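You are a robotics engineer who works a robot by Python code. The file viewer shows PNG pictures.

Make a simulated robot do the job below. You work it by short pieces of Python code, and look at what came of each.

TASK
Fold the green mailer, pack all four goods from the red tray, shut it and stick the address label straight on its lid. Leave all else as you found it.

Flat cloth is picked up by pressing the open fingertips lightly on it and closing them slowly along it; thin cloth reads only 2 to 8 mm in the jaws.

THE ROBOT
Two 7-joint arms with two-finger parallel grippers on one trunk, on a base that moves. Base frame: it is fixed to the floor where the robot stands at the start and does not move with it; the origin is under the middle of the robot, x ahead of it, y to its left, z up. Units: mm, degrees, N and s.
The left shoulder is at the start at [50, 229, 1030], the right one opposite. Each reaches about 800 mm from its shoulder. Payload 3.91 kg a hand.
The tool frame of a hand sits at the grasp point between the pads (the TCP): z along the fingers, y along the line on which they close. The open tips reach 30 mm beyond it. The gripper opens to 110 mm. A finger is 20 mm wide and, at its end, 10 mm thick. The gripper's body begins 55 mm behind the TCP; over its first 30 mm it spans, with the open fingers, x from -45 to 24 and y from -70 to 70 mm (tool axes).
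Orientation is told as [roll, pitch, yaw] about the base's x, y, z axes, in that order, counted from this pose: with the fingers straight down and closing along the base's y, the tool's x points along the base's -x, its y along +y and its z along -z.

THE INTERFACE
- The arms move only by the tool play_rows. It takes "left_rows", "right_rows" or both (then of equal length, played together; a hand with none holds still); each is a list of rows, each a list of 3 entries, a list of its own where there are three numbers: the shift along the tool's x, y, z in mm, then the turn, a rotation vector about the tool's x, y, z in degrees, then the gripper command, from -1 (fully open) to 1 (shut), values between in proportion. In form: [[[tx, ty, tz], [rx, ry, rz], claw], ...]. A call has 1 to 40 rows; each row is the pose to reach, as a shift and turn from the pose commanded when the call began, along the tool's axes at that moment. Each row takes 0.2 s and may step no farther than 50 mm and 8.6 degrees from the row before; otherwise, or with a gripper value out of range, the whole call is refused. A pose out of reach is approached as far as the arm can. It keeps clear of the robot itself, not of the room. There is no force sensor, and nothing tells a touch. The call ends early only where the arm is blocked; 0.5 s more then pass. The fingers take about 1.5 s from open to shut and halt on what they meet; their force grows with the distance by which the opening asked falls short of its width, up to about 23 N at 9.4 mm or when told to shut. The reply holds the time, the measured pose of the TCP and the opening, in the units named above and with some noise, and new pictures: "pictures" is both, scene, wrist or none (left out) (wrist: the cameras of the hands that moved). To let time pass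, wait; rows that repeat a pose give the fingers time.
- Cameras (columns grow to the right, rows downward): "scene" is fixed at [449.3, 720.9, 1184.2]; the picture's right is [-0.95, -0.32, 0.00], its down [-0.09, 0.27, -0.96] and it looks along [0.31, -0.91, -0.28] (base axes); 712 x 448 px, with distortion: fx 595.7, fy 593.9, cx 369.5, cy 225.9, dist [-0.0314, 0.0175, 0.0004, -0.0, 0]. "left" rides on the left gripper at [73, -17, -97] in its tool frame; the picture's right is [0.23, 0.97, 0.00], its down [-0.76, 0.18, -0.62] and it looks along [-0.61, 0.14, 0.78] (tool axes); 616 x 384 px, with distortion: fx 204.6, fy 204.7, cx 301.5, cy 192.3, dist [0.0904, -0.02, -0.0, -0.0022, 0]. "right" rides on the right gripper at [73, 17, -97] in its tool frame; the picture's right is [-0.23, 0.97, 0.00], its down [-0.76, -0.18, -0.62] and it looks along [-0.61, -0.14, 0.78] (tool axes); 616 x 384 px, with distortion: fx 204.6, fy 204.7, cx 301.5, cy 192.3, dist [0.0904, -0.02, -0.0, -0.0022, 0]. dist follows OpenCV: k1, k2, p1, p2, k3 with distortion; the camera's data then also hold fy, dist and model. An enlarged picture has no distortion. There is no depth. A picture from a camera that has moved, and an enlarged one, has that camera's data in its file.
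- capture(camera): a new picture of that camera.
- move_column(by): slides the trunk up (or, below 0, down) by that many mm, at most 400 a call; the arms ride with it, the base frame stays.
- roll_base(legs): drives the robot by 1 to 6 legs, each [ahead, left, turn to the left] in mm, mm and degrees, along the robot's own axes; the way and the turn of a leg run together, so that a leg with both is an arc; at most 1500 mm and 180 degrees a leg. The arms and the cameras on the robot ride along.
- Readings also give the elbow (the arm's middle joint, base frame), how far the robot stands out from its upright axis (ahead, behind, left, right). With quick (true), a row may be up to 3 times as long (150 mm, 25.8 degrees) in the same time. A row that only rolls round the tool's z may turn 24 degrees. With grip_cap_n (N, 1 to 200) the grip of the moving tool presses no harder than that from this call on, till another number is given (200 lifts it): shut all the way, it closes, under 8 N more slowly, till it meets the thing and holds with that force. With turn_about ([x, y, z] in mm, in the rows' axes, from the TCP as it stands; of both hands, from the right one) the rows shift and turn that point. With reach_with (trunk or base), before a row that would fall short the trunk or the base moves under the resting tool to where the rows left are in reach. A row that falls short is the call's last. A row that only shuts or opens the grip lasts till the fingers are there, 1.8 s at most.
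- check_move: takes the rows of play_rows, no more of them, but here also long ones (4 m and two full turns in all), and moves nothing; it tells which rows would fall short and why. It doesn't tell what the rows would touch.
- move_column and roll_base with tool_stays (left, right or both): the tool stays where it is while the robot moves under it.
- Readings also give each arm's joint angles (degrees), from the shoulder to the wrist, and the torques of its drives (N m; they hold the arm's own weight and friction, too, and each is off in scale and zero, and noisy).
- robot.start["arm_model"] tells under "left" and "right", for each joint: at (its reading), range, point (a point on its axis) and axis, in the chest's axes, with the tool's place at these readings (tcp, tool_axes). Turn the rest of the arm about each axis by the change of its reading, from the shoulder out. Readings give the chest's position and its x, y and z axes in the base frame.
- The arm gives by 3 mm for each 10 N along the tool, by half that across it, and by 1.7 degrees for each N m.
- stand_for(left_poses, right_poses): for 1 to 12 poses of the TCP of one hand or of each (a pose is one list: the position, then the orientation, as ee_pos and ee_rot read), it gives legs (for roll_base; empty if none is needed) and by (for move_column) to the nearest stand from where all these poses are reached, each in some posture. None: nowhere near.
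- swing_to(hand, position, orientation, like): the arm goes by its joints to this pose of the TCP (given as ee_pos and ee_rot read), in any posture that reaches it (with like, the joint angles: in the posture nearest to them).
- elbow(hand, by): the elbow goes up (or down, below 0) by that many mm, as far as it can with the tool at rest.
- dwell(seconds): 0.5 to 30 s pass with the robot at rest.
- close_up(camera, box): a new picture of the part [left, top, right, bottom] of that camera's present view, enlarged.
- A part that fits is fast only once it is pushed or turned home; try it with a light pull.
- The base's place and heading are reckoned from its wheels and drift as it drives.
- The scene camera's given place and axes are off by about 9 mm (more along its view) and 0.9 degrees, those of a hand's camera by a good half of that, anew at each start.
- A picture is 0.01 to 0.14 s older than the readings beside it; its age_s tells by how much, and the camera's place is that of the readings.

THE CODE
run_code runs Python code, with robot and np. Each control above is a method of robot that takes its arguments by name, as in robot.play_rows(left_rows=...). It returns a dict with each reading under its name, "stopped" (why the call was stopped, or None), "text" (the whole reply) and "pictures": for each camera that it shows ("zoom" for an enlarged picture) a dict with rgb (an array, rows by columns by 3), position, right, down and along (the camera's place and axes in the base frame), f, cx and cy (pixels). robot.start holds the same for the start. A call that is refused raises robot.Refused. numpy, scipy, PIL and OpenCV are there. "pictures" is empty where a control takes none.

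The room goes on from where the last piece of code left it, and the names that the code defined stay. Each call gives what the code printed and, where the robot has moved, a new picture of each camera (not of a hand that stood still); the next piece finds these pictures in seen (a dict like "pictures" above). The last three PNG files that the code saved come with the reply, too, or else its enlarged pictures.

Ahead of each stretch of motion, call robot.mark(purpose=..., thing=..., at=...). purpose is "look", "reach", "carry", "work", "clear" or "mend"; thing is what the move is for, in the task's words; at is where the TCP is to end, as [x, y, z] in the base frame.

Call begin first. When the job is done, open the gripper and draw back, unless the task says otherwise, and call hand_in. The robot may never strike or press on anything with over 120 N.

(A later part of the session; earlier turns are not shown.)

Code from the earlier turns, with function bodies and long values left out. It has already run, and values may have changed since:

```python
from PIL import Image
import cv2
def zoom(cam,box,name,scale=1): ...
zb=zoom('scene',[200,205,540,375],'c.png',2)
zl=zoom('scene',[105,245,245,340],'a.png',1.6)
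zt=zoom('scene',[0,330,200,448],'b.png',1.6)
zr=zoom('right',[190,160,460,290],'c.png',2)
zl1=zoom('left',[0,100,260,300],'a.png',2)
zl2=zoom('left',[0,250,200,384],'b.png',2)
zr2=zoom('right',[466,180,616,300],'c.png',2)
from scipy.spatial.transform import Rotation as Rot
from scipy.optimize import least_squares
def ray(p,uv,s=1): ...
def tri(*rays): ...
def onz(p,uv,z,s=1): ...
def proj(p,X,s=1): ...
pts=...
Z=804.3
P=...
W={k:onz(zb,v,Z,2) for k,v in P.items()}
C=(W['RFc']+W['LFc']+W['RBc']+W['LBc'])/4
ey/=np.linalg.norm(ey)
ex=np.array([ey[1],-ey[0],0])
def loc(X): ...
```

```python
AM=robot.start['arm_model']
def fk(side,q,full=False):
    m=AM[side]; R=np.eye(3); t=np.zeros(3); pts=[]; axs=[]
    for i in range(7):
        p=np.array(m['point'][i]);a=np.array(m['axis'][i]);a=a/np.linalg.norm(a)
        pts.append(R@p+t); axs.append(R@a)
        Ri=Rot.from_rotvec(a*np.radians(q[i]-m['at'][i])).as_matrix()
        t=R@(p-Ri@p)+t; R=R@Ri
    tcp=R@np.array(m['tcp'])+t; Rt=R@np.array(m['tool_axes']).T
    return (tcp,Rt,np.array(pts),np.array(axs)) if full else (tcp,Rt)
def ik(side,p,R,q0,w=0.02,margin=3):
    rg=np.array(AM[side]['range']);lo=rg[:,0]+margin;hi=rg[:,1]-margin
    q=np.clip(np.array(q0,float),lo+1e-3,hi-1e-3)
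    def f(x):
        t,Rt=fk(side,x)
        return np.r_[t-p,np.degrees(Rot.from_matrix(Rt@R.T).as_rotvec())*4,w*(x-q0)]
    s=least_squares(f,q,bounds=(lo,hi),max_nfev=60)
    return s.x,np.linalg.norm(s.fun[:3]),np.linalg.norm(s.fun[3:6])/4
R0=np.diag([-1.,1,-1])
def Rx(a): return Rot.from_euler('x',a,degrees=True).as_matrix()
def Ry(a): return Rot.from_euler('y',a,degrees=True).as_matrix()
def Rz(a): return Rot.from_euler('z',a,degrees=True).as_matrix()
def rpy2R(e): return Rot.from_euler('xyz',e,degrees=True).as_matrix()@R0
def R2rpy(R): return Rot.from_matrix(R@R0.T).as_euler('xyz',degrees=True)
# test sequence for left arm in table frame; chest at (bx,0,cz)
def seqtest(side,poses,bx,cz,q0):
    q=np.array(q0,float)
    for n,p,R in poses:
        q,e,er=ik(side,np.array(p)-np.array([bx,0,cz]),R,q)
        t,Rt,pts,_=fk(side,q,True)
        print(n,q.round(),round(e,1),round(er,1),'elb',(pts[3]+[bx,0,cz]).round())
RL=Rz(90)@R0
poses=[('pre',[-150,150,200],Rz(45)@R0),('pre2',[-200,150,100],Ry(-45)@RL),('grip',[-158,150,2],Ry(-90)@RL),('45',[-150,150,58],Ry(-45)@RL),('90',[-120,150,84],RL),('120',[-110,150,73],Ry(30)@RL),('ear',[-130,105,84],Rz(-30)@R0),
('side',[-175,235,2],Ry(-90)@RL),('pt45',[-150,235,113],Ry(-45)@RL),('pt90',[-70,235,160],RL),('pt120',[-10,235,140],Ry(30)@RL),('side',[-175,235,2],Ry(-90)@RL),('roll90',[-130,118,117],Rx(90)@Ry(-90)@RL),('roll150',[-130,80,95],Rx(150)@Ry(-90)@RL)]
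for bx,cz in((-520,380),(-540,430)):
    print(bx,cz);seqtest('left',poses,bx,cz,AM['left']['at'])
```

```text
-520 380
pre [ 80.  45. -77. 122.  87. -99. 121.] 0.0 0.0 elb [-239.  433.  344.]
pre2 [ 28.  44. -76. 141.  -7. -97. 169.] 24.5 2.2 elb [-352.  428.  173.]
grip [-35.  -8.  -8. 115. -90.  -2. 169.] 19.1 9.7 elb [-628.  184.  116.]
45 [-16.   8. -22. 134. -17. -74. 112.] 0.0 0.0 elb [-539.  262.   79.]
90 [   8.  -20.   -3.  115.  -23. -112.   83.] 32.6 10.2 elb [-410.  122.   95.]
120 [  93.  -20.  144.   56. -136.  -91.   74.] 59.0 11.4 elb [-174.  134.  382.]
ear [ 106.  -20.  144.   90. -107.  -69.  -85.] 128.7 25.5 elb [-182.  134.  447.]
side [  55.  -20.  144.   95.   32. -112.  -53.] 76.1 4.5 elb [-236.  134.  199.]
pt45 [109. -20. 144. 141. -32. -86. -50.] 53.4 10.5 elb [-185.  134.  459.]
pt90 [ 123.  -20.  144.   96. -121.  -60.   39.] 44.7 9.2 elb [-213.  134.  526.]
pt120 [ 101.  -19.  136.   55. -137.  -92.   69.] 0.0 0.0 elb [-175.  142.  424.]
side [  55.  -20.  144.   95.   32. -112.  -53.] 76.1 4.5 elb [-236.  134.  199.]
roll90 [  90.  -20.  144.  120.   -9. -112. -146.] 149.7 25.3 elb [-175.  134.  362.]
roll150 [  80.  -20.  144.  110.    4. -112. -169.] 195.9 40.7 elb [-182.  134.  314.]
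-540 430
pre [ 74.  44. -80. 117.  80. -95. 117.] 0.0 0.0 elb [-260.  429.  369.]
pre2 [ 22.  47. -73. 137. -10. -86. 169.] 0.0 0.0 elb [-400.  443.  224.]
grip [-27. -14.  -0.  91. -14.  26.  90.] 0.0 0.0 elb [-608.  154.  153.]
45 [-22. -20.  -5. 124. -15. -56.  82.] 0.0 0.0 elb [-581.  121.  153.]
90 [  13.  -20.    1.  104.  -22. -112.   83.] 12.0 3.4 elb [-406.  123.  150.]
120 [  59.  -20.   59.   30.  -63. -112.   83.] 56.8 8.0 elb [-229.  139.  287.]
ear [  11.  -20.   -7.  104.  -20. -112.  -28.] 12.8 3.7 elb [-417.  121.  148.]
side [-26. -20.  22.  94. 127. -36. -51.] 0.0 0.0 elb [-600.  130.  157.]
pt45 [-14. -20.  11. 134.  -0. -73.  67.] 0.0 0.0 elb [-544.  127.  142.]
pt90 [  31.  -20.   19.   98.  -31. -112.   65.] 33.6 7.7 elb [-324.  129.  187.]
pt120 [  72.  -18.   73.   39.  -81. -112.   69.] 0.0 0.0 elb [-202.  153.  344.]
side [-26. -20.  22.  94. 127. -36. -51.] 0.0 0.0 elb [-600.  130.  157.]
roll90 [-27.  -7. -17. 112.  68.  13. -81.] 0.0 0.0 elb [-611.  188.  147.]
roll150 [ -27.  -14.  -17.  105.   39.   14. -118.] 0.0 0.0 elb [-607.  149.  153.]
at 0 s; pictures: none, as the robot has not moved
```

```python
st=robot.start
def meas(r,s): return np.array(r[s+'_ee_pos'],float), rpy2R(r[s+'_ee_rot'])
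cmd={s:meas(st,s) for s in('left','right')}
def row(p0,Rr,p,R,g):
    return [[float(v) for v in Rr.T@(np.array(p)-p0)],[float(v) for v in np.degrees(Rot.from_matrix(Rr.T@R).as_rotvec())],float(g)]
MY=np.diag([1.,-1,1])
def mir(p,R): return MY@np.array(p,float), MY@R@MY
def chk(side,poses,bx,cz,by=0):
    ch=np.array(st['chest position'])
    rows=[]
    for n,p,R in poses:
        if side=='right': p,R=mir(p,R)
        rows.append(row(*cmd[side],np.array(p)-np.array([bx,by,cz])+ch,R,-1))
    try:
        r=robot.check_move(**{side+'_rows':rows}); return r['text']
    except robot.Refused as e: return 'REF '+str(e)
for bx,cz in((-520,380),(-560,380),(-600,330)):
    print(bx,cz)
    for s in('left','right'): print(s,chk(s,poses[:7],bx,cz))
```

```text
-520 380
left left hand would fall short: row 2, 3, 4 (row 2: joint 4 at its end (1 is at the shoulder); short by 48.0 mm and 27.0 degrees; another posture of the arm reaches the last pose; with reach_with the robot looks for a place from which the rows are in reach)
right right hand would fall short: row 2, 3, 4 (row 2: joint 4 at its end (1 is at the shoulder); short by 48.0 mm and 27.0 degrees; another posture of the arm reaches the last pose; with reach_with the robot looks for a place from which the rows are in reach)
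-560 380
left left hand would fall short: row 3, 4 (row 3: joint 7 at its end (1 is at the shoulder); short by 21.0 mm and 9.0 degrees; another posture of the arm reaches the last pose; with reach_with the robot looks for a place from which the rows are in reach)
right right hand would fall short: row 3, 4 (row 3: joint 3, 5 at its end (1 is at the shoulder); short by 101.0 mm and 47.0 degrees; another posture of the arm reaches the last pose; with reach_with the robot looks for a place from which the rows are in reach)
-600 330
left left hand would fall short: row 3 (row 3: joint 7 at its end (1 is at the shoulder); short by 6.0 mm and 2.0 degrees; another posture of the arm reaches the last pose; with reach_with the robot looks for a place from which the rows are in reach)
right right hand would fall short: row 3, 4 (row 3: joint 5 at its end (1 is at the shoulder); short by 94.0 mm and 44.0 degrees; another posture of the arm reaches the last pose; with reach_with the robot looks for a place from which the rows are in reach)
at 0 s; pictures: scene
```

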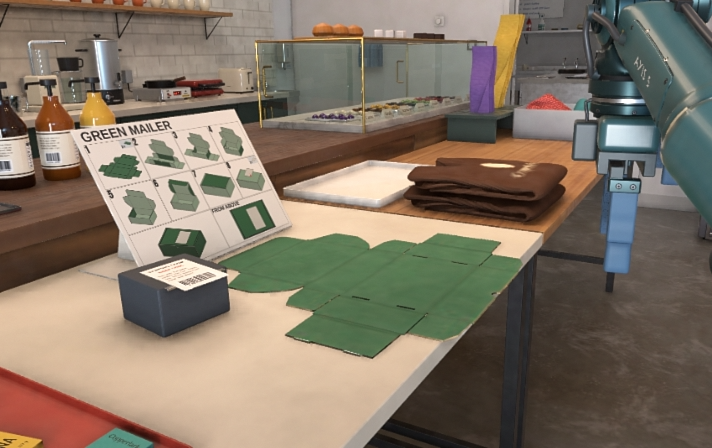

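```python
np.set_printoptions(precision=3,suppress=True,linewidth=170)
for s in('left','right'):
    t,Rt,pts,axs=fk(s,np.zeros(7),True)
    print(s,t,'\n',Rt,'\n',np.c_[pts,axs])
np.set_printoptions(precision=1,suppress=True,linewidth=170)
```

```text
left [  49.962  228.979 -799.987] 
 [[-1. -0.  0.]
 [-0.  1. -0.]
 [-0. -0. -1.]] 
 [[  50.     164.6      0.       0.      -1.       0.   ]
 [  50.     229.       0.       1.       0.       0.   ]
 [  50.02   228.964  -92.966   -0.       0.       1.   ]
 [  69.989  228.978 -310.009    0.      -1.       0.   ]
 [  49.995  228.977 -406.023   -0.       0.       1.   ]
 [  49.929  228.941 -609.987    0.      -1.       0.   ]
 [  49.925  228.954 -664.987   -0.       0.       1.   ]]
right [  50.013 -228.986 -800.03 ] 
 [[-1.  0. -0.]
 [ 0.  1. -0.]
 [ 0. -0. -1.]] 
 [[  50.    -164.6      0.       0.      -1.       0.   ]
 [  50.    -229.       0.      -1.       0.       0.   ]
 [  50.018 -229.01   -92.965   -0.       0.      -1.   ]
 [  70.035 -229.011 -310.048   -0.      -1.       0.   ]
 [  50.11  -228.951 -406.041   -0.       0.      -1.   ]
 [  50.012 -228.977 -610.03    -0.      -1.       0.   ]
 [  50.008 -228.968 -665.03    -0.      -0.      -1.   ]]
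at 0 s; pictures: none, as the robot has not moved
```

```python
RG=np.array(AM['left']['range'])
PSI=np.arange(-60,181,4.)
def aik(p,R,psis=PSI):
    """left arm, chest frame. psi=0 elbow down, 90 elbow out, 180 up. returns q[nb=2,npsi,7], elbow"""
    S=np.array([50,229,0.]);Wp=np.array(p)-190*R[:,2];v=Wp-S;d=np.linalg.norm(v)
    l1=np.hypot(20,310);l2=np.hypot(20,300)
    c=(d*d-l1*l1-l2*l2)/(2*l1*l2)
    if abs(c)>1: return None,None
    q4=np.degrees(np.arccos(c)+np.arctan2(20,310)+np.arctan2(20,300))
    e0=np.array([20,0,-310.]);w0=e0+Ry(-q4)@np.array([-20,0,-300.])
    a0=w0/d;b0=e0-a0*(e0@a0);b0/=np.linalg.norm(b0);F0=np.c_[a0,b0,np.cross(a0,b0)]
    a=v/d;ref=np.array([-0.5,0,-1.]);dn=ref-a*(ref@a);dn/=np.linalg.norm(dn);out=np.cross(a,dn)
    ps=np.radians(psis)[:,None];b=np.cos(ps)*dn+np.sin(ps)*out
    F=np.stack([np.tile(a,(len(b),1)),b,np.cross(a,b)],2);R123=F@F0.T
    e=Rot.from_matrix(R123).as_euler('YXZ',degrees=True);q1,q2,q3=-e[:,0],e[:,1],e[:,2]
    q1=np.where(q1<-150,q1+360,q1)
    Rw=(R123@Ry(-q4)).transpose(0,2,1)@R@R0.T
    import warnings
    with warnings.catch_warnings():
        warnings.simplefilter('ignore');w=Rot.from_matrix(Rw).as_euler('ZYZ',degrees=True)
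    wr=lambda x:(x+180)%360-180
    A=np.c_[q1,q2,q3,np.full(len(b),q4),w[:,0],-w[:,1],w[:,2]]
    B=A.copy();B[:,4]=wr(A[:,4]+180);B[:,5]*=-1;B[:,6]=wr(A[:,6]+180)
    return np.stack([A,B]),S+R123@e0
def marg(q): return np.minimum(q-RG[:,0],RG[:,1]-q).min(-1)
def interp(poses,dp=25,da=6):
    out=[poses[0][-2:]]
    for (p0,Ra),(p1,Rb) in zip([x[-2:] for x in poses[:-1]],[x[-2:] for x in poses[1:]]):
        p0=np.array(p0,float);p1=np.array(p1,float);rv=Rot.from_matrix(Rb@Ra.T).as_rotvec()
        n=int(max(1,np.ceil(np.linalg.norm(p1-p0)/dp),np.ceil(np.degrees(np.linalg.norm(rv))/da)))
        for i in range(1,n+1): out.append((p0+(p1-p0)*i/n,Rot.from_rotvec(rv*i/n).as_matrix()@Ra))
    return out
def ranges(poses,bx,cz,by=0):
    for n,p,R in poses:
        q,E=aik(np.array(p)-np.array([bx,by,cz]),R)
        if q is None: print(n,'far');continue
        m=marg(q);s=''
        for b in(0,1):
            s+=' |'+''.join('#' if x>10 else '+' if x>0 else '.' for x in m[b])
        print('%7s'%n,s)
t,Rt=fk('left',AM['left']['at']);q,E=aik(t,Rt);i=np.argmin(np.abs(q[0]-AM['left']['at']).sum(1));print(PSI[i],q[0,i])
t,Rt=mir(*fk('right',AM['right']['at']));q,E=aik(t,Rt);i=np.argmin(np.abs(q[1]-AM['right']['at']).sum(1));print(PSI[i],q[1,i])
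print(' '*7,' |'+''.join('0' if p==0 else '9' if p==88 else ' ' for p in PSI))
for bx,cz in((-560,380),(-600,330),(-620,230),(-600,450)):
    print(bx,cz);ranges(poses,bx,cz)
```

```text
88.0 [  98.4   33.   -65.1  104.3  105.5 -116.3   76.6]
96.0 [105.1  38.2 -63.4 116.1 -61.1 115.3 -92.6]
         |               0                     9                       
-560 380
    pre  |................................+++###############+++........ |................................+++###############+++........
   pre2  |..........+++++++++++++++++++++++++....++++++++++++.......... |..........+++++++++...........................+++++..........
   grip  |........+++..+################################+++............ |........+++###################################+++............
     45  |..........+++###################+++.....++#####+++........... |..........++++...............................................
     90  |...........................++++##################+++......... |...........................++++##################+++.........
    120  |................................++++##############+++........ |................................++++##############+++........
    ear  |............................++++###################+++....... |............................++++###################+++.......
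   side  |........+++###+..+#############################++............ |........+++####################################++............
   pt45  |.........++++++++++++++++++++++++++++....+++++............... |.............................................................
   pt90  |............................++++###############++............ |............................++++###############++............
  pt120  |...................................++++++++++####+++......... |...................................++++++++++####+++.........
   side  |........+++###+..+#############################++............ |........+++####################################++............
 roll90  |.........+++################################++++++........... |...........+################################++++++...........
roll150  |.........+++###############################+++++++........... |.........+++++++++++#######################++++++............
-600 330
    pre  |.................................+++##############+++........ |.................................+++##############+++........
   pre2  |...........+++++++++++++++++++++++++....++++++++++++......... |...........++++++..................+++++++++++++++++.........
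   grip  |.........++++#++...........++++++++############+++........... |.........+++###################################+++...........
     45  |...........+++####################+++....+++####+++.......... |...........+++......................+++++++++++++++..........
     90  |............................++++##################+++........ |............................++++##################+++........
    120  |..................................+++++###########+++........ |..................................+++++###########+++........
    ear  |.............................++++##################+++....... |.............................++++##################+++.......
   side  |........+++####.#####++++++###################++............. |........++++##################################++.............
   pt45  |.........+++########################+++....+++............... |........................++++++++############++...............
   pt90  |.............................++++###############++........... |.............................++++###############++...........
pt120 far
   side  |........+++####.#####++++++###################++............. |........++++##################################++.............
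 roll90  |..........+++###################################++++......... |............+################################++++............
roll150  |..........++++################################+++++++........ |..........+++++++......+++++#################+++.............
-620 230
    pre  |....................................+++#############++....... |....................................+++#############++.......
   pre2  |.............++..............++++++++......+++++++++++....... |.............++..............+++++++++++++++++++++++++.......
   grip  |..........+++############++++.......++++#######+++........... |.............+#################################+++...........
     45  |............+++###+++++++##########+++......+++##++++........ |............+++.............++++#################++++........
     90  |................................+++###############+++........ |................................+++###############+++........
    120  |.......................................++++++######++........ |.......................................++++++######++........
    ear  |.................................+++################+++...... |.................................+++################+++......
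   side  |.........+++#############++......++++########++.............. |.........+++#+....+##########################++..............
   pt45  |.........+++......++++++++############++++................... |.........+..........++++++##################++...............
   pt90  |................................++++############+++.......... |................................++++############+++..........
pt120 far
   side  |.........+++#############++......++++########++.............. |.........+++#+....+##########################++..............
 roll90  |............+++###################################++++....... |...............++####################++++++..................
roll150  |............+++####################################+++++..... |............+++#######+++......+++#####+++++.................
-600 450
    pre  |.............................++++################+++......... |.............................++++################+++.........
   pre2  |..........+++###################+++....+++#####+++........... |...........++++..............................................
   grip  |.......++++....+###############################+++........... |.......++++####################################+++...........
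     45  |..........+++###################+++....+++#####+++........... |.............................................................
     90  |..........++++++++++++++++#######################+++......... |..........+++........+++++#######################+++.........
    120  |....++...................++++++++#################+++........ |....++...................++++++++#################+++........
    ear  |...........+++++++++++++++########################+++........ |...........++............++++#####################+++........
   side  |......++++###+....+#############################++........... |......++++######################################++...........
   pt45  |.........+++#######################++....+++#++.............. |.............................................................
   pt90  |......+++.............++++++####################++........... |......+++.............++++++####################++...........
pt120 far
   side  |......++++###+....+#############################++........... |......++++######################################++...........
 roll90  |.........+.+###################################+++........... |.........+++###################################+++...........
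roll150  |...........++###################################+++.......... |.........++++##################################+++...........
at 0 s; pictures: none, as the robot has not moved
```

```python
RO=Rz(-90)@R0
poses=[('pre2',[-220,150,100],Ry(-60)@RO),('grip',[-158,150,2],Ry(-90)@RO),('22',[-155,150,32],Ry(-68)@RO),('45',[-150,150,58],Ry(-45)@RO),('68',[-150,150,76],Ry(-22)@RO),('90',[-150,150,84],RO),('120',[-120,150,73],Ry(30)@RO),('ear45',[-140,140,84],Rz(-45)@RO),('ear120',[-130,105,84],Rz(-120)@RO),
('side',[-175,235,2],Ry(-90)@RO),('pt22',[-170,235,60],Ry(-68)@RO),('pt45',[-150,235,113],Ry(-45)@RO),('pt68',[-120,235,148],Ry(-22)@RO),('pt90',[-70,235,160],RO),('pt120',[-10,235,140],Ry(30)@RO),('side',[-175,235,2],Ry(-90)@RO),('roll45',[-150,200,83],Rx(45)@Ry(-90)@RO),('roll90',[-130,118,117],Rx(90)@Ry(-90)@RO),('roll150',[-130,80,95],Rx(150)@Ry(-90)@RO),('pinch',[-60,100,60],Ry(-30)@Rz(180)@R0),('pinch',[-60,100,60],R0)]
for bx,cz in((-540,400),(-580,380),(-580,300)):
    print(bx,cz);ranges(poses,bx,cz)
```

```text
22  |........+++###################################+++............ |...........++############++++......+++######++++.............
     45  |..........++###################################+++........... |..........+++++++............................................
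     68  |...........+++###+++++##########################+++.......... |...........+++............++++####++++.....++++#+++..........
     90  |...........................++++##################+++......... |...........................++++########+++++++++++++.........
    120  |...............................++++##############+++......... |...............................++++##############+++.........
  ear45  |...........................++++##################+++......... |...........................++++##################+++.........
 ear120  |...........................++++###################++++....... |...........................++++###################++++.......
   side  |........+++##+...+#############################++............ |........+++####################################++............
   pt22  |.........+++#################################++.............. |.........++++......++######+++.....++++######++..............
   pt45  |.........++++++++++++++++++++++++++++++++++++................ |.............................................................
   pt68  |.....................++++++#################+++.............. |.....................++++++#############+++++................
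   pt90  |............................++++###############++............ |............................++++###############++............
  pt120  |..................................+++++++########+++......... |..................................+++++++########+++.........
   side  |........+++##+...+#############################++............ |........+++####################################++............
 roll45  |........+++##++###############################++............. |........+++####.########################+++++................
 roll90  |.........+++###############################+++++............. |.........+++###############################+++++.............
roll150  |.........+++##############################+++++.............. |.........+++##############################+++++..............
  pinch  |..............++++################################+++........ |............+++..............+++++################+++........
  pinch  |............+++....+++++++++######################+++........ |.....................+++++++######################+++........
-580 380
   pre2  |.........+++++++++++++++++++++++++++++++++++++++++........... |..........++++++++++++++++++++++++....++.....................
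   grip  |........+++..+#################################+++........... |........+++####################################+++...........
     22  |.........+++##################################++++........... |............+++############++++.....+++##++++++..............
     45  |..........+++##################################++++.......... |..........+++..................................++++..........
     68  |...........++++++++++++++#######################+++.......... |...........+++..........++++########++++......+++++..........
     90  |...........................++++##################+++......... |...........................++++##################+++.........
    120  |................................++++##############+++........ |................................++++##############+++........
  ear45  |...........................++++##################+++......... |...........................++++##################+++.........
 ear120  |...........................++++####################+++....... |...........................++++####################+++.......
   side  |........+++###+..+#############################++............ |........+++####################################++............
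   pt22  |.........+++#################################++.............. |.........+++.........+++#####+++....+++######++..............
   pt45  |.........+++################################++............... |................................++++++....+++................
   pt68  |........+.............+++++##################++.............. |........+.............+++++################++++..............
   pt90  |............................++++###############+++........... |............................++++###############+++...........
pt120 far
   side  |........+++###+..+#############################++............ |........+++####################################++............
 roll45  |.........+++#.################################++............. |.........+++############################+++++................
 roll90  |.........+.+##################################+++++.......... |..........++##################################++++...........
roll150  |..........+++++++++++########################++++++.......... |..........+++################################++++............
  pinch  |...............+++################################+++........ |............+++............+++++##################+++........
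  pinch  |............+++++++++++++++########################+++....... |.....................++++++########################+++.......
-580 300
   pre2  |............................................................. |.............................................................
   grip  |.........+++#################################++++............ |.........+++++++++.............++++++########++++............
     22  |..........++###################################+++........... |............++++++#############+++....++++...................
     45  |...........+++##################################++++......... |...........++++...................++.....+++####++++.........
     68  |...........................+++++#################+++......... |...........................+++++###++++++..........+.........
     90  |...............................+++################+++........ |...............................+++################+++........
    120  |...................................++++###########+++........ |...................................++++###########+++........
  ear45  |...............................+++################+++........ |...............................+++################+++........
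 ear120  |...............................+++#################++++...... |...............................+++#################++++......
   side  |...............+#############################+++............. |.........+++####.......+++++++++#############+++.............
   pt22  |.........++++++++++++++++++++++++++++++++++++................ |...........................+++++++....+++++++................
   pt45  |.........++++++++++++++++++++++++++++++++++++................ |......................+++++++++++++++++.....+................
   pt68  |...........................++++##############++.............. |...........................++++##############++..............
   pt90  |...............................+++#############+++........... |...............................+++#############+++...........
pt120 far
   side  |...............+#############################+++............. |.........+++####.......+++++++++#############+++.............
 roll45  |...........+#################################+++............. |.........+++...++##########################+++...............
 roll90  |..........+..+###############################+++++++......... |..........+++###############################++++.............
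roll150  |..........++++##+++.......+++++############++++++++++........ |..........++++#############################++++..............
  pinch  |................+++################################+++....... |.............+++..........+++######################+++.......
  pinch  |...........................+++++###################+++....... |...........................+++++###################+++.......
at 0 s; pictures: none, as the robot has not moved
```

```python
robot.mark(purpose='reach',thing='green mailer',at=[558,-55,1195])
r=robot.move_column(by=170)
r=robot.roll_base(legs=[[155,-97,-10.5]])
print(r['text'])
```

```text
time_s: 4.4
left_ee_pos: [557.4, -57.5, 1195.8]
left_ee_rot: [0.0, 0.1, -10.5]
left_finger_gap: 109.9
left_joint angles: [100.0, 33.4, -66.7, 104.1, 106.5, -115.3, 76.2]
left_joint torques: [11.92, -0.45, 5.15, -0.94, 0.12, -0.14, -0.06]
left_elbow: [522.8, 210.6, 1252.1]
right_ee_pos: [436.4, -308.3, 1221.7]
right_ee_rot: [0.0, 0.0, -10.6]
right_finger_gap: 110.1
right_joint angles: [105.7, 38.3, -63.8, 115.8, -60.7, 115.2, -92.8]
right_joint torques: [13.77, -1.04, 4.12, -2.8, -0.05, 0.09, 0.13]
right_elbow: [359.9, -563.8, 1277.2]
trunk travel left (down, up): [-418.0, 85.0]
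robot x, y, heading: [144.5, -110.1, -10.5]
stands out: [442.0, 295.0, 452.0, 476.0]
chest position: [144.8, -110.0, 1197.0]
chest axes: [[0.9831, -0.1831, -0.0005], [0.1831, 0.9831, 0.0003], [0.0004, -0.0004, 1.0]]
at 4 s; pictures: scene, right, left
```

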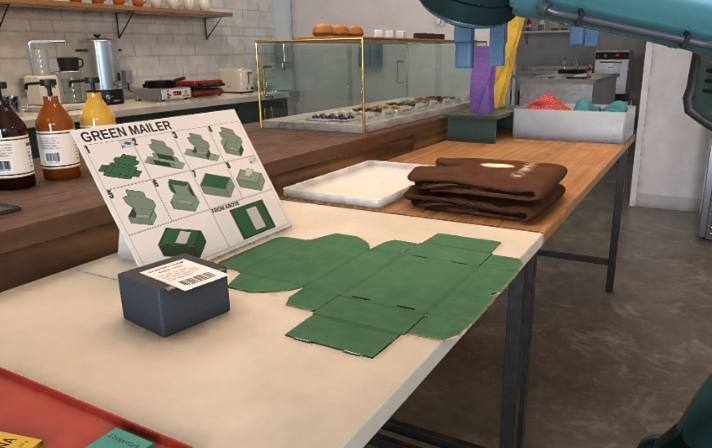

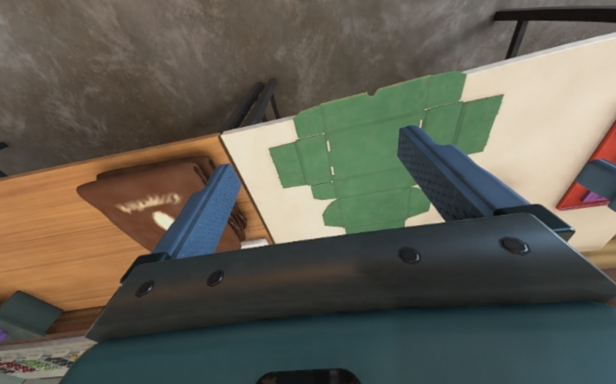

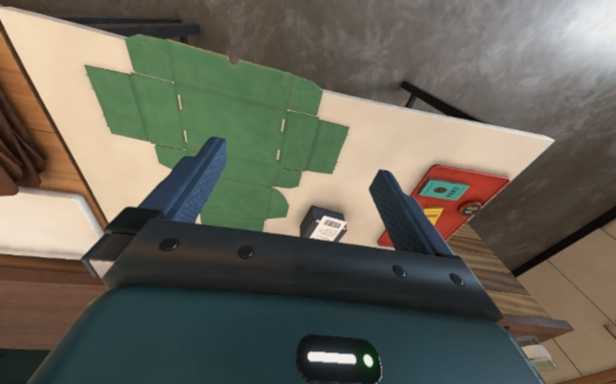

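```python
def cz_(cam,box):
    return robot.close_up(camera=cam,box=[int(b) for b in box])['pictures']['zoom']
TO=np.array([686.,-208.,801.3]);TH=-10.3
def T2B(p): return np.array(p,float)@Rz(TH).T+TO
def B2T(p): return (np.array(p,float)-TO)@Rz(TH)
def rect(ps,xr,yr,z,res=2.,grid=50):
    xs=np.arange(xr[1],xr[0],-1/res);ys=np.arange(yr[1],yr[0],-1/res)
    Y,X=np.meshgrid(ys,xs);Pw=T2B(np.stack([X.ravel(),Y.ravel(),np.full(X.size,z)],1))
    out=np.zeros(X.shape+(3,),np.uint8)
    for p in ps:
        uv=proj(p,Pw).astype(np.float32).reshape(X.shape+(2,))
        im=cv2.remap(p['rgb'],uv[...,0],uv[...,1],cv2.INTER_CUBIC)
        h,w=p['rgb'].shape[:2];m=(uv[...,0]>1)&(uv[...,0]<w-2)&(uv[...,1]>1)&(uv[...,1]<h-2)&(im.sum(2)>0)
        out[m]=im[m]
    if grid:
        for x in range(int(np.ceil(xr[0]/grid))*grid,int(xr[1]),grid):
            v=int((xr[1]-x)*res);cv2.putText(out,str(x),(2,v+4),0,0.4,(255,0,0),1)
            for y in range(int(np.ceil(yr[0]/grid))*grid,int(yr[1]),grid):
                u=int((yr[1]-y)*res);cv2.drawMarker(out,(u,v),(255,0,0),cv2.MARKER_CROSS,5,1)
                cv2.putText(out,str(y),(u-12,12),0,0.4,(255,0,0),1)
    return out
L1=[cz_('left',b) for b in([70,20,370,240],[80,25,230,125],[80,100,230,200],[210,50,360,150],[210,135,360,235])]
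R1=[cz_('right',b) for b in([255,60,515,245],[265,85,395,170],[265,160,395,245],[380,62,510,147],[380,140,510,225])]
Image.fromarray(rect(L1,(-170,370),(-320,380),3)).save('a.png')
Image.fromarray(rect(R1,(-170,370),(-320,380),3)).save('b.png')
```

```text
at 4 s; pictures: a.png, b.png
```

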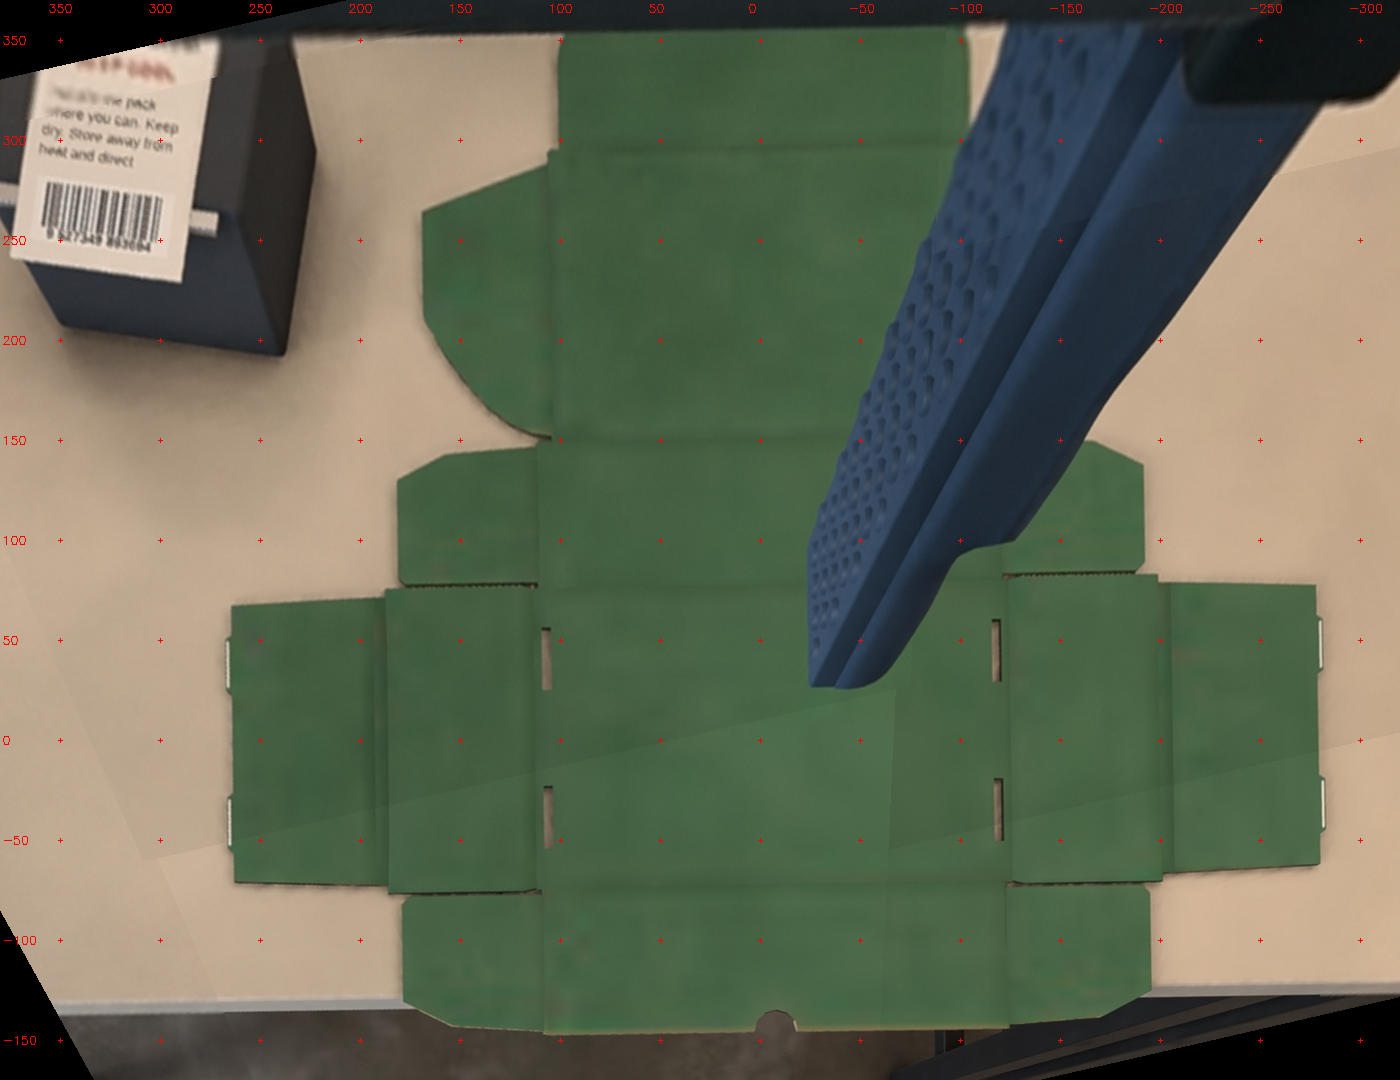

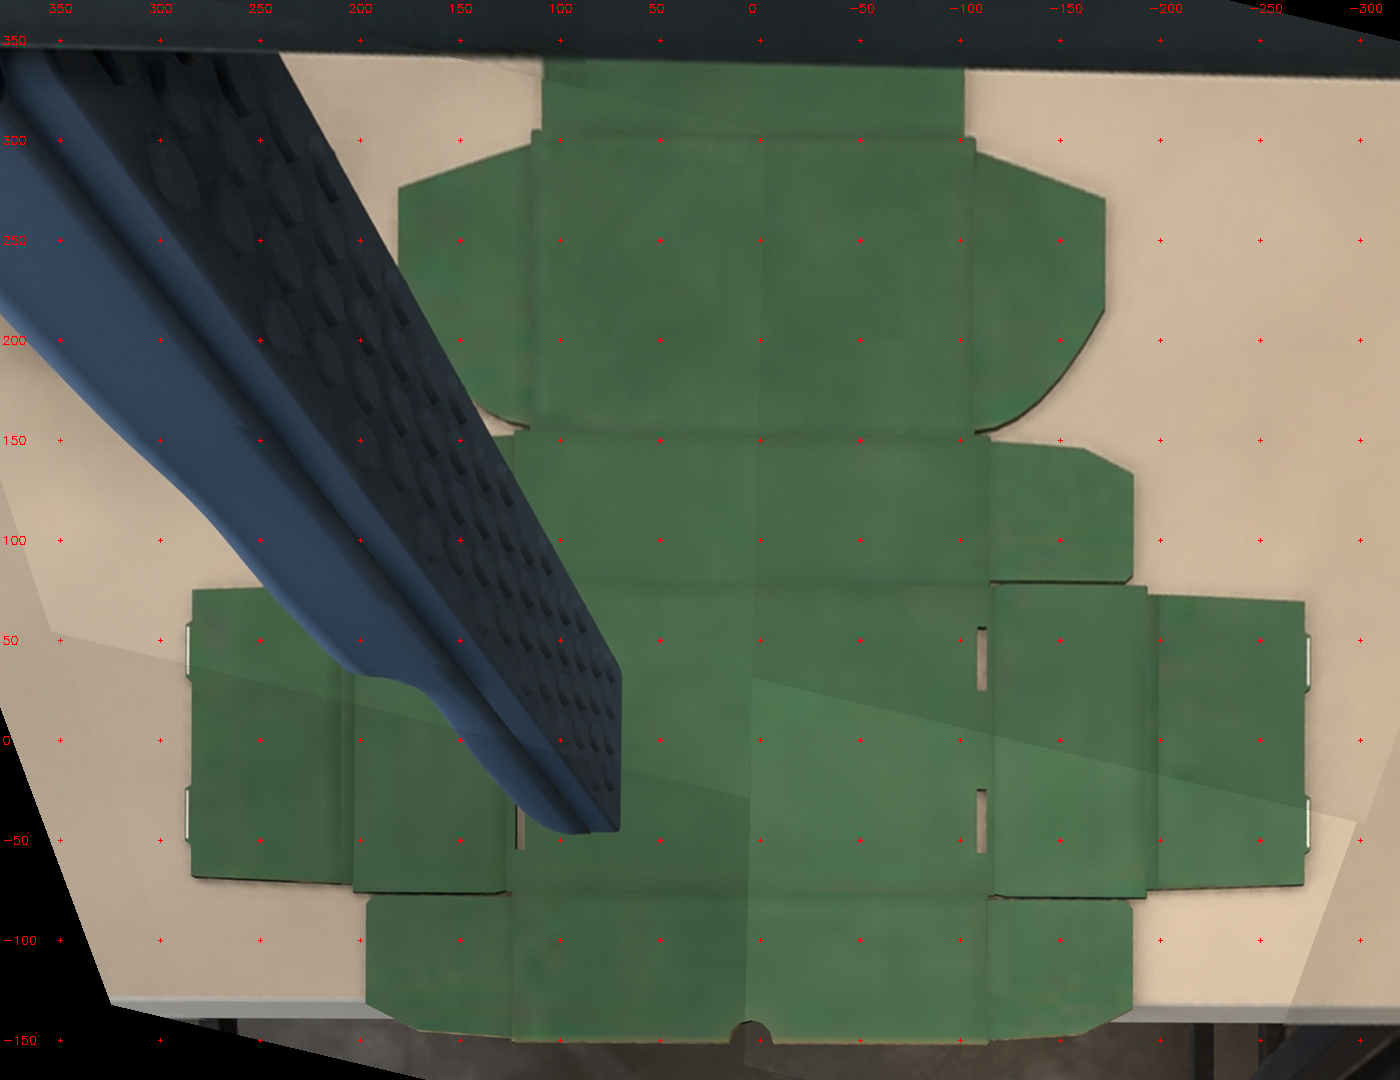

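```python
last=r
S1=[cz_('scene',b) for b in([275,280,395,360],[380,270,500,350],[410,220,530,300],[290,215,410,295],[205,230,325,310])]
VIEWS=[('left',p) for p in L1[1:]]+[('right',p) for p in R1[1:]]+[('scene',p) for p in S1]
def chest(r=None):
    r=r or last
    return np.array(r['chest position']),np.array(r['chest axes']).T
def TR(R): return Rz(TH)@R
def toC(side,p,R):
    c,Rc=chest();pc=Rc.T@(T2B(p)-c);Rr=Rc.T@TR(R)
    return mir(pc,Rr) if side=='right' else (pc,Rr)
def qfor(side,p,R,psi,b=0):
    q,E=aik(*toC(side,p,R),np.array([float(psi)]));return q[b,0]
def fkT(side,q):
    c,Rc=chest();t,Rt,pts,_=fk(side,q,True)
    return B2T(Rc@t+c),Rz(-TH)@Rc@Rt,B2T(pts@Rc.T+c)
print(chest()[1],B2T(chest()[0]))
pL=(np.array([-215,150,110.]),Ry(-50)@RO)
for s,pp in(('left',pL),('right',mir(*pL))):
    for psi in(60,80,100): print(s,psi,qfor(s,*pp,psi))
    q1=qfor(s,*pp,85);q0=np.array(last[s+'_joint angles'])
    for u in np.linspace(0,1,9):
        t,Rt,pts=fkT(s,q0+(q1-q0)*u);print(t,Rt[:,2]*100,pts[3])
for psi in(50,70,90,110): print(psi,qfor('left',[-158,150,2],Ry(-90)@RO,psi))
```

```text
[[ 1.   0.2  0. ]
 [-0.2  1.  -0. ]
 [-0.   0.   1. ]] [-550.    -0.3  395.7]
left 60 [ 11.4  44.3 -60.9 143.7 -16.4 -89.5 -20.9]
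left 80 [ 37.9  49.5 -87.5 143.7 -10.3 -94.   -2.2]
left 100 [  65.2   45.7 -115.   143.7   -3.1  -96.3   17. ]
[-153.1  125.8  393.4] [  -0.    0. -100.] [-234.8  382.6  450.2]
[-128.1  139.7  331.7] [ 10.7   8.9 -99. ] [-235.4  391.5  416.9]
[-113.9  153.9  275.2] [ 21.4  16.9 -96.2] [-240.5  400.3  384.5]
[-109.9  165.7  225.4] [ 32.3  22.7 -91.9] [-249.8  409.   353.7]
[-115.4  172.9  183.4] [ 43.2  25.2 -86.6] [-262.9  417.6  325.1]
[-129.8  174.4  149.9] [ 53.6  23.8 -81. ] [-279.6  426.   299.1]
[-152.2  170.3  126. ] [ 62.9  18.6 -75.4] [-299.3  434.3  276.2]
[-181.2  161.6  112.4] [ 70.7  10.3 -70. ] [-321.5  442.3  256.9]
[-214.9  150.   110. ] [ 76.6  -0.  -64.3] [-345.7  450.2  241.4]
right 60 [ 12.1  43.8 -61.4 143.4 -16.1 -89.6 -21.2]
right 80 [ 38.3  48.9 -87.6 143.4 -10.  -94.   -2.5]
right 100 [  65.3   45.2 -114.7  143.4   -2.8  -96.1   16.7]
[-227.4 -142.8  419.4] [  -0.2    0.  -100. ] [-259.2 -408.7  472.8]
[-253.3  -66.8  379.2] [-23.8  37.7 -89.5] [-254.7 -414.1  438.5]
[-274.    -3.6  373.1] [-38.4  69.6 -60.7] [-255.2 -419.4  404.4]
[-268.4   38.5  383.2] [-33.1  91.2 -24.2] [-260.4 -424.7  371.2]
[-232.7   54.2  382.2] [-6.1 99.7  4.3] [-270.2 -429.9  339.5]
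[-183.5   40.7  347.7] [33.1 93.6 11.8] [-284.3 -435.1  310.1]
[-150.1   -1.5  275.9] [68.1 73.1 -4.5] [-302.1 -440.2  283.4]
[-158.2  -68.   185.5] [ 84.3  40.4 -35.6] [-323.2 -445.3  260. ]
[-215.  -150.   109.9] [ 76.6  -0.  -64.3] [-347.1 -450.3  240.2]
50 [ -5.1  30.7 -54.4  98.4 -89.7 -57.   23.6]
70 [ 11.2  36.8 -76.9  98.4 -77.6 -72.3  25.4]
90 [  29.8   37.  -101.6   98.4  -65.6  -86.8   30.3]
110 [  46.4   31.2 -124.4   98.4  -52.3 -100.    38.2]
at 4 s; pictures: 037_zoom.png, 038_zoom.png, 039_zoom.png
```

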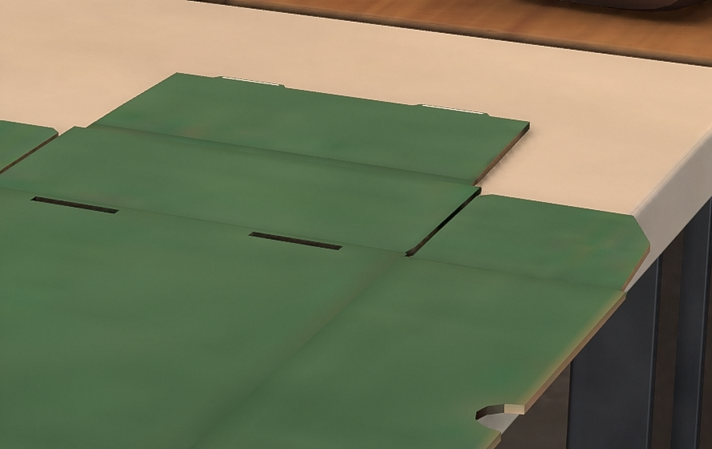

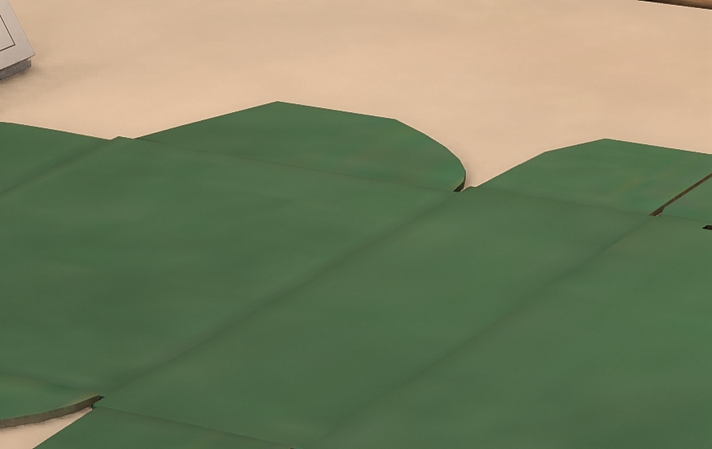

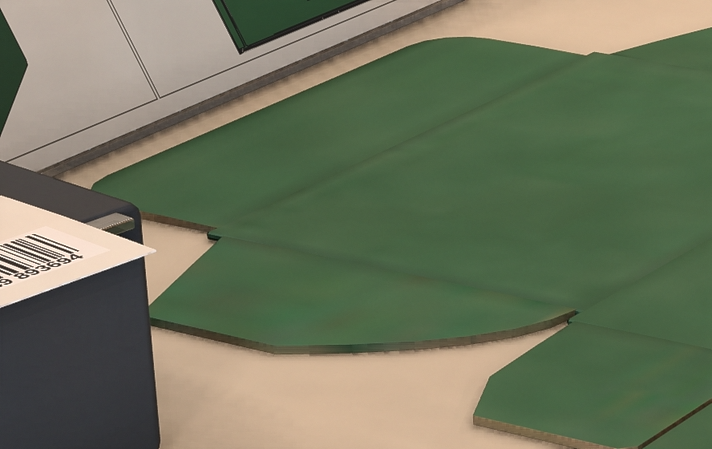

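```python
grip={'left':110.,'right':110.}
def gc(w): return float(np.clip(1-2*w/110.,-1,1))
def measT(s,r=None):
    p,R=meas(r or last,s);return B2T(p),Rz(-TH)@R
def sync(s): cmd[s]=meas(last,s)
def cmdT(s): return B2T(cmd[s][0]),Rz(-TH)@cmd[s][1]
def status(r=None):
    r=r or last
    for s in('left','right'):
        p,R=measT(s,r);pc,Rc=cmdT(s)
        print(s,'T',p,'err',p-pc,'rot',np.degrees(Rot.from_matrix(R@Rc.T).as_rotvec()),'gap',r[s+'_finger_gap'],'q',np.array(r[s+'_joint angles']).round())
    print('t',r['time_s'],'chest',B2T(r['chest position']),'stopped',r['stopped'])
def dense(s,wps,dp=30,da=7.5):
    """wps: (p,R,w[,n]) in T frame -> per-segment counts"""
    p0,Ra=cmdT(s);ns=[]
    for w in wps:
        p1,Rb=np.array(w[0],float),w[1]
        n=int(max(1,np.ceil(np.linalg.norm(p1-p0)/dp-1e-6),np.ceil(np.degrees(Rot.from_matrix(Rb@Ra.T).magnitude())/da-1e-6)))
        if len(w)>3: n=max(n,w[3])
        ns.append(n);p0,Ra=p1,Rb
    return ns
def expand(s,wps,ns):
    p0,Ra=cmdT(s);w0=grip[s];out=[]
    for w,n in zip(wps,ns):
        p1,Rb=np.array(w[0],float),w[1];w1=w0 if w[2] is None else w[2];rv=Rot.from_matrix(Rb@Ra.T).as_rotvec()
        for i in range(1,n+1): out.append((p0+(p1-p0)*i/n,Rot.from_rotvec(rv*i/n).as_matrix()@Ra,w1))
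        p0,Ra,w0=p1,Rb,w1
    return out
def go(left=None,right=None,dp=30,da=7.5,check=False,quiet=False,**kw):
    global last
    W={s:w for s,w in(('left',left),('right',right)) if w}
    ns=[dense(s,w,dp,da) for s,w in W.items()];ns=[max(x) for x in zip(*ns)]
    E={s:expand(s,w,ns) for s,w in W.items()};N=sum(ns)
    if check:
        idx=sorted(set(np.linspace(0,N-1,min(N,40)).round().astype(int)))
        a={s+'_rows':[row(*cmd[s],T2B(E[s][i][0]),TR(E[s][i][1]),gc(E[s][i][2])) for i in idx] for s in E}
        t=robot.check_move(**a)['text'];print('check',N,t.split('\nat ')[0]);return t
    k=int(np.ceil(N/40));sz=int(np.ceil(N/k))
    for i in range(0,N,sz):
        a={s+'_rows':[row(*cmd[s],T2B(p),TR(R),gc(w)) for p,R,w in E[s][i:i+sz]] for s in E}
        last=robot.play_rows(pictures='none',**a,**kw)
        for s in E:
            p,R,w=E[s][min(i+sz,N)-1];cmd[s]=(T2B(p),TR(R));grip[s]=w
        extra=[l for l in last['text'].split('\n') if not any(l.startswith(x) for x in('time_s','left_','right_','trunk travel','robot x','stands out','chest ','at '))]
        if extra: print('NOTE',extra)
        if last['stopped'] or any('short' in l for l in extra):
            for s in E: sync(s)
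            status();raise RuntimeError('stopped')
    if not quiet: status()
    return last
def M(wps): return [mir(w[0],w[1])+tuple(w[2:]) for w in wps]
def mark(purpose,thing,pT): robot.mark(purpose=purpose,thing=thing,at=[float(v) for v in T2B(pT)])
def swing(s,p,R,psi=85,b=0):
    global last
    last=robot.swing_to(hand=s,position=[float(v) for v in T2B(p)],orientation=[float(v) for v in R2rpy(TR(R))],like=[float(v) for v in qfor(s,p,R,psi,b)])
    cmd[s]=(T2B(p),TR(R));status()
sync('left');sync('right')
pL=(np.array([-190,150,75.]),Ry(-45)@RO)
t=go(left=[pL+(36,)],check=True)
if 'short' not in t:
    mark('reach','green mailer, front ears',pL[0])
    go(left=[pL+(36,)],dp=40,da=8.4)
    mark('reach','green mailer, front ears',mir(*pL)[0])
    swing('right',*mir(*pL))
```

```text
check 14 every row is in reach
NOTE ["left joints allow a turn about the tool's z of: [220.0, -240.0]"]
left T [-188.8  150.    74.8] err [ 1.2 -0.  -0.2] rot [ 0.3 -0.3 -0.4] gap 36.4 q [  80.   39. -129.  135.    6.  -85.   29.]
right T [-227.8 -143.2  420.5] err [-0.1  0.1  0.1] rot [0. 0. 0.] gap 110.1 q [105.  38. -64. 116. -61. 115. -93.]
t 7.3 chest [-551.    -0.5  398. ] stopped None
left T [-188.6  149.9   75. ] err [ 1.4 -0.1  0. ] rot [ 0.1 -0.2 -0.1] gap 36.4 q [  80.   39. -129.  135.    6.  -85.   29.]
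right T [-188.1 -150.8   74.7] err [ 1.9 -0.8 -0.3] rot [-0.1  0.1 -0.2] gap 110.1 q [ 42.  48. -88. 135.  -2. -87.  -1.]
t 12.4 chest [-550.1   -1.1  397.8] stopped None
at 12 s; pictures: scene, right, left
```

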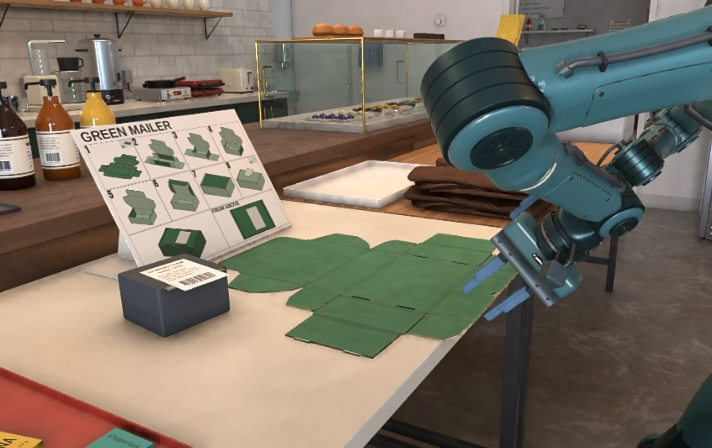

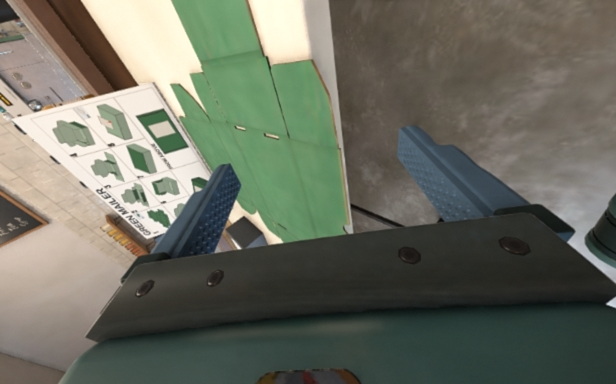

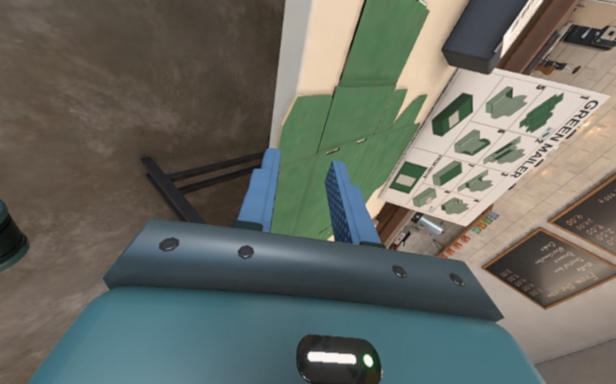

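```python
L2=[cz_('left',b) for b in([260,70,400,170],[320,0,450,90],[260,140,400,240],[330,70,440,150])]
R2=[cz_('right',b) for b in([230,45,360,145],[170,0,290,80],[230,140,360,245],[160,60,280,150])]
VIEWS+=[('left',p) for p in L2]+[('right',p) for p in R2]
D0=dict(yi=275,xi0=72,xi1=69.5,ye=188,xe0=147,xe1=143,ye1=164,xe2=130,xf=149.5,yw=175,xw0=296,xw1=272,yfl=104,ys0=111,ys1=116,xeb=78.5)
DK=list(D0)
def segs(D):
    S=[]
    for s in(1,-1):
        S.append(((-21,s*D['yi']),(21,s*D['yi']),(0,s)))
        for t in(1,-1):
            S.append(((t*58,s*D['yi']),(t*66,s*D['yi']),(0,s)))
            a=np.array([t*D['xi0'],s*202]);b=np.array([t*D['xi1'],s*275]);S.append((a+(b-a)*.08,a+(b-a)*.95,(t,0)))
            S.append(((t*85,s*D['ye']),(t*126,s*D['ye']),(0,s)))
            a=np.array([t*D['xe0'],s*118]);b=np.array([t*D['xe1'],s*D['ye1']]);c=np.array([t*D['xe2'],s*D['ye']])
            S.append((a+(b-a)*(.1 if t<0 else .45),a+(b-a)*.92,(t,0)));S.append((b+(c-b)*.12,b+(c-b)*.88,(t,s)))
        S.append(((-D['xf'],s*16),(-D['xf'],s*113),(-1,0)))
        S.append(((222,s*D['yw']),(267,s*D['yw']),(0,s)))
        a=np.array([D['xw0'],s*111]);b=np.array([D['xw1'],s*D['yw']]);S.append((a+(b-a)*.15,a+(b-a)*.93,(1,0)))
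        S.append(((306,s*D['yfl']),(330,s*D['yfl']),(0,s)))
    return S
def samp(D):
    Pp=[];N=[];Tn=[]
    for (a,b,n),(a0,b0,_) in zip(segs(D),segs(D0)):
        a=np.array(a,float);b=np.array(b,float);k=max(2,int(np.linalg.norm(np.array(a0,float)-b0)/6))
        t=(b-a)/np.linalg.norm(b-a);nn=np.array([t[1],-t[0]]);nn*=np.sign(nn@np.array(n))
        for u in np.linspace(0,1,k): Pp.append(a+(b-a)*u);N.append(nn);Tn.append(t)
    f=lambda A:np.c_[np.array(A),np.zeros(len(A))]
    return f(Pp),f(N),f(Tn)
CAL={c:np.zeros(6) for c in('left','right','scene')}
def cal(cam,p,d=None):
    d=CAL[cam] if d is None else d
    Rc=np.c_[p['right'],p['down'],p['along']];U,_,Vt=np.linalg.svd(Rc);Rc=U@Vt
    q=dict(p);q['position']=np.array(p['position'])+Rc@d[:3];Rn=Rc@Rot.from_rotvec(np.radians(d[3:])).as_matrix()
    q['right'],q['down'],q['along']=Rn.T;return q
def green(p):
    im=p['rgb'].astype(np.float32);return im
def b2w(P,bp): return T2B(P@Rz(bp[3]).T+np.array([bp[0],bp[1],bp[2]]))
from scipy.ndimage import map_coordinates
def findedges(cam,p,D,bp,rng):
    q=cal(cam,p);Pp,N,Tn=samp(D);im=p['rgb'].astype(float);h,w=im.shape[:2];out=[]
    gi=(im[...,1]-im[...,0])/(im[...,1]+im[...,0]+10)
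    ts=np.linspace(-rng,rng,121)
    for i in range(len(Pp)):
        X=b2w(Pp[i]+ts[:,None]*N[i],bp)
        if ((X[0]-q['position'])@q['along'])<30: continue
        uv=proj(q,X)
        if uv.min()<3 or uv[:,0].max()>w-4 or uv[:,1].max()>h-4: continue
        c=np.stack([map_coordinates(im[...,k],[uv[:,1],uv[:,0]],order=1) for k in range(3)],1)
        g=c[:,1]-c[:,0];isg=(c[:,1]>c[:,0]+10)&(c[:,1]>c[:,2]+10)
        if not isg[:8].all() or isg[-8:].any(): continue
        if (c[-8:,2]>c[-8:,0]+6).any(): continue
        j=np.argmax(~isg);ref=np.median(c[max(0,j-25):max(4,j-8)],0);dd=np.linalg.norm(c-ref,axis=1)
        pxs=np.linalg.norm(uv[-1]-uv[0])/120;k=int(np.ceil(2.5/pxs));j0=max(0,j-k);j1=min(120,j+k)
        thr=dd[j0:j1+1].max()*.5;jj=j0+np.argmax(dd[j0:j1+1]>thr)
        out.append((i,uv[jj]))
    return out
def BA(views,D,bp,rng,fitD=True):
    obs=[findedges(c,p,D,bp,rng) for c,p in views]
    cams=list(CAL)
    def un(x):
        return {c:x[6*i:6*i+6] for i,c in enumerate(cams)},x[18:22],dict(zip(DK,x[22:]))
    def f(x):
        cl,b,Dd=un(x);Pp,N,Tn=samp(Dd);X=b2w(Pp,b);X2=b2w(Pp+Tn,b);res=[]
        for (c,p),o in zip(views,obs):
            if not o: continue
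            q=cal(c,p,cl[c]);ii=[a for a,_ in o];uv=np.array([a for _,a in o]);a=proj(q,X[ii]);t=proj(q,X2[ii])-a;t/=np.linalg.norm(t,axis=1)[:,None]
            res.append(((uv-a)[:,0]*t[:,1]-(uv-a)[:,1]*t[:,0])/p['f']*1000/1.5)
        for c in cams: k=1 if c=='scene' else .55;res.append(cl[c]/np.array([6,6,9,.6,.6,.6])/k*2)
        res.append((x[22:]-np.array([D0[k] for k in DK]))/(3 if fitD else .01))
        return np.concatenate(res)
    x0=np.r_[np.concatenate([CAL[c] for c in cams]),bp,[D[k] for k in DK]]
    s=least_squares(f,x0,loss='soft_l1');cl,b,Dd=un(s.x);CAL.update(cl)
    print([len(o) for o in obs],'mad',np.median(np.abs(s.fun)).round(2),b.round(2))
    return Dd,b
D=dict(D0);bp=np.array([1,-1,3,0.])
for rng in(16,10,6,4,3): D,bp=BA(VIEWS,D,bp,rng)
print({k:round(v,1) for k,v in D.items()});print({k:v.round(2).tolist() for k,v in CAL.items()})
Image.fromarray(np.hstack([rect([cal('left',p) for p in L2[::-1]],(-170,170),(-20,320),bp[2]),rect([cal('right',p) for p in R2[::-1]],(-170,170),(-320,20),bp[2])])).save('a.png')
```

```text
[46, 25, 42, 48, 43, 49, 50, 19, 35, 33, 63, 14, 26, 8, 14, 1, 11, 9, 0, 18, 11] mad 0.18 [ 1.  -7.   2.8  0.3]
[50, 26, 46, 50, 46, 50, 50, 19, 39, 37, 65, 30, 33, 24, 17, 9, 35, 12, 16, 17, 31] mad 0.14 [ 1.7 -7.5  2.4  0.3]
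[50, 27, 49, 50, 49, 50, 50, 20, 41, 37, 65, 31, 38, 27, 20, 10, 36, 14, 23, 27, 31] mad 0.14 [ 1.9 -7.8  2.1  0.2]
[50, 27, 50, 50, 50, 50, 50, 23, 42, 38, 66, 32, 38, 27, 20, 8, 36, 14, 23, 31, 31] mad 0.13 [ 1.9 -7.8  2.2  0.2]
[50, 27, 51, 50, 50, 50, 50, 23, 42, 39, 66, 32, 38, 27, 20, 7, 36, 14, 23, 28, 32] mad 0.14 [ 1.9 -7.8  2.3  0.2]
{'yi': np.float64(275.1), 'xi0': np.float64(73.6), 'xi1': np.float64(70.6), 'ye': np.float64(189.5), 'xe0': np.float64(149.2), 'xe1': np.float64(145.8), 'ye1': np.float64(164.5), 'xe2': np.float64(133.2), 'xf': np.float64(149.7), 'yw': np.float64(175.0), 'xw0': np.float64(293.4), 'xw1': np.float64(270.7), 'yfl': np.float64(104.6), 'ys0': np.float64(111.0), 'ys1': np.float64(116.0), 'xeb': np.float64(78.5)}
{'left': [-1.18, -0.45, -9.35, -0.33, 0.05, 0.73], 'right': [-4.5, 0.76, 5.76, -0.27, -0.39, -0.69], 'scene': [11.24, 2.67, -5.08, 0.34, -0.44, 0.74]}
at 12 s; pictures: a.png
```

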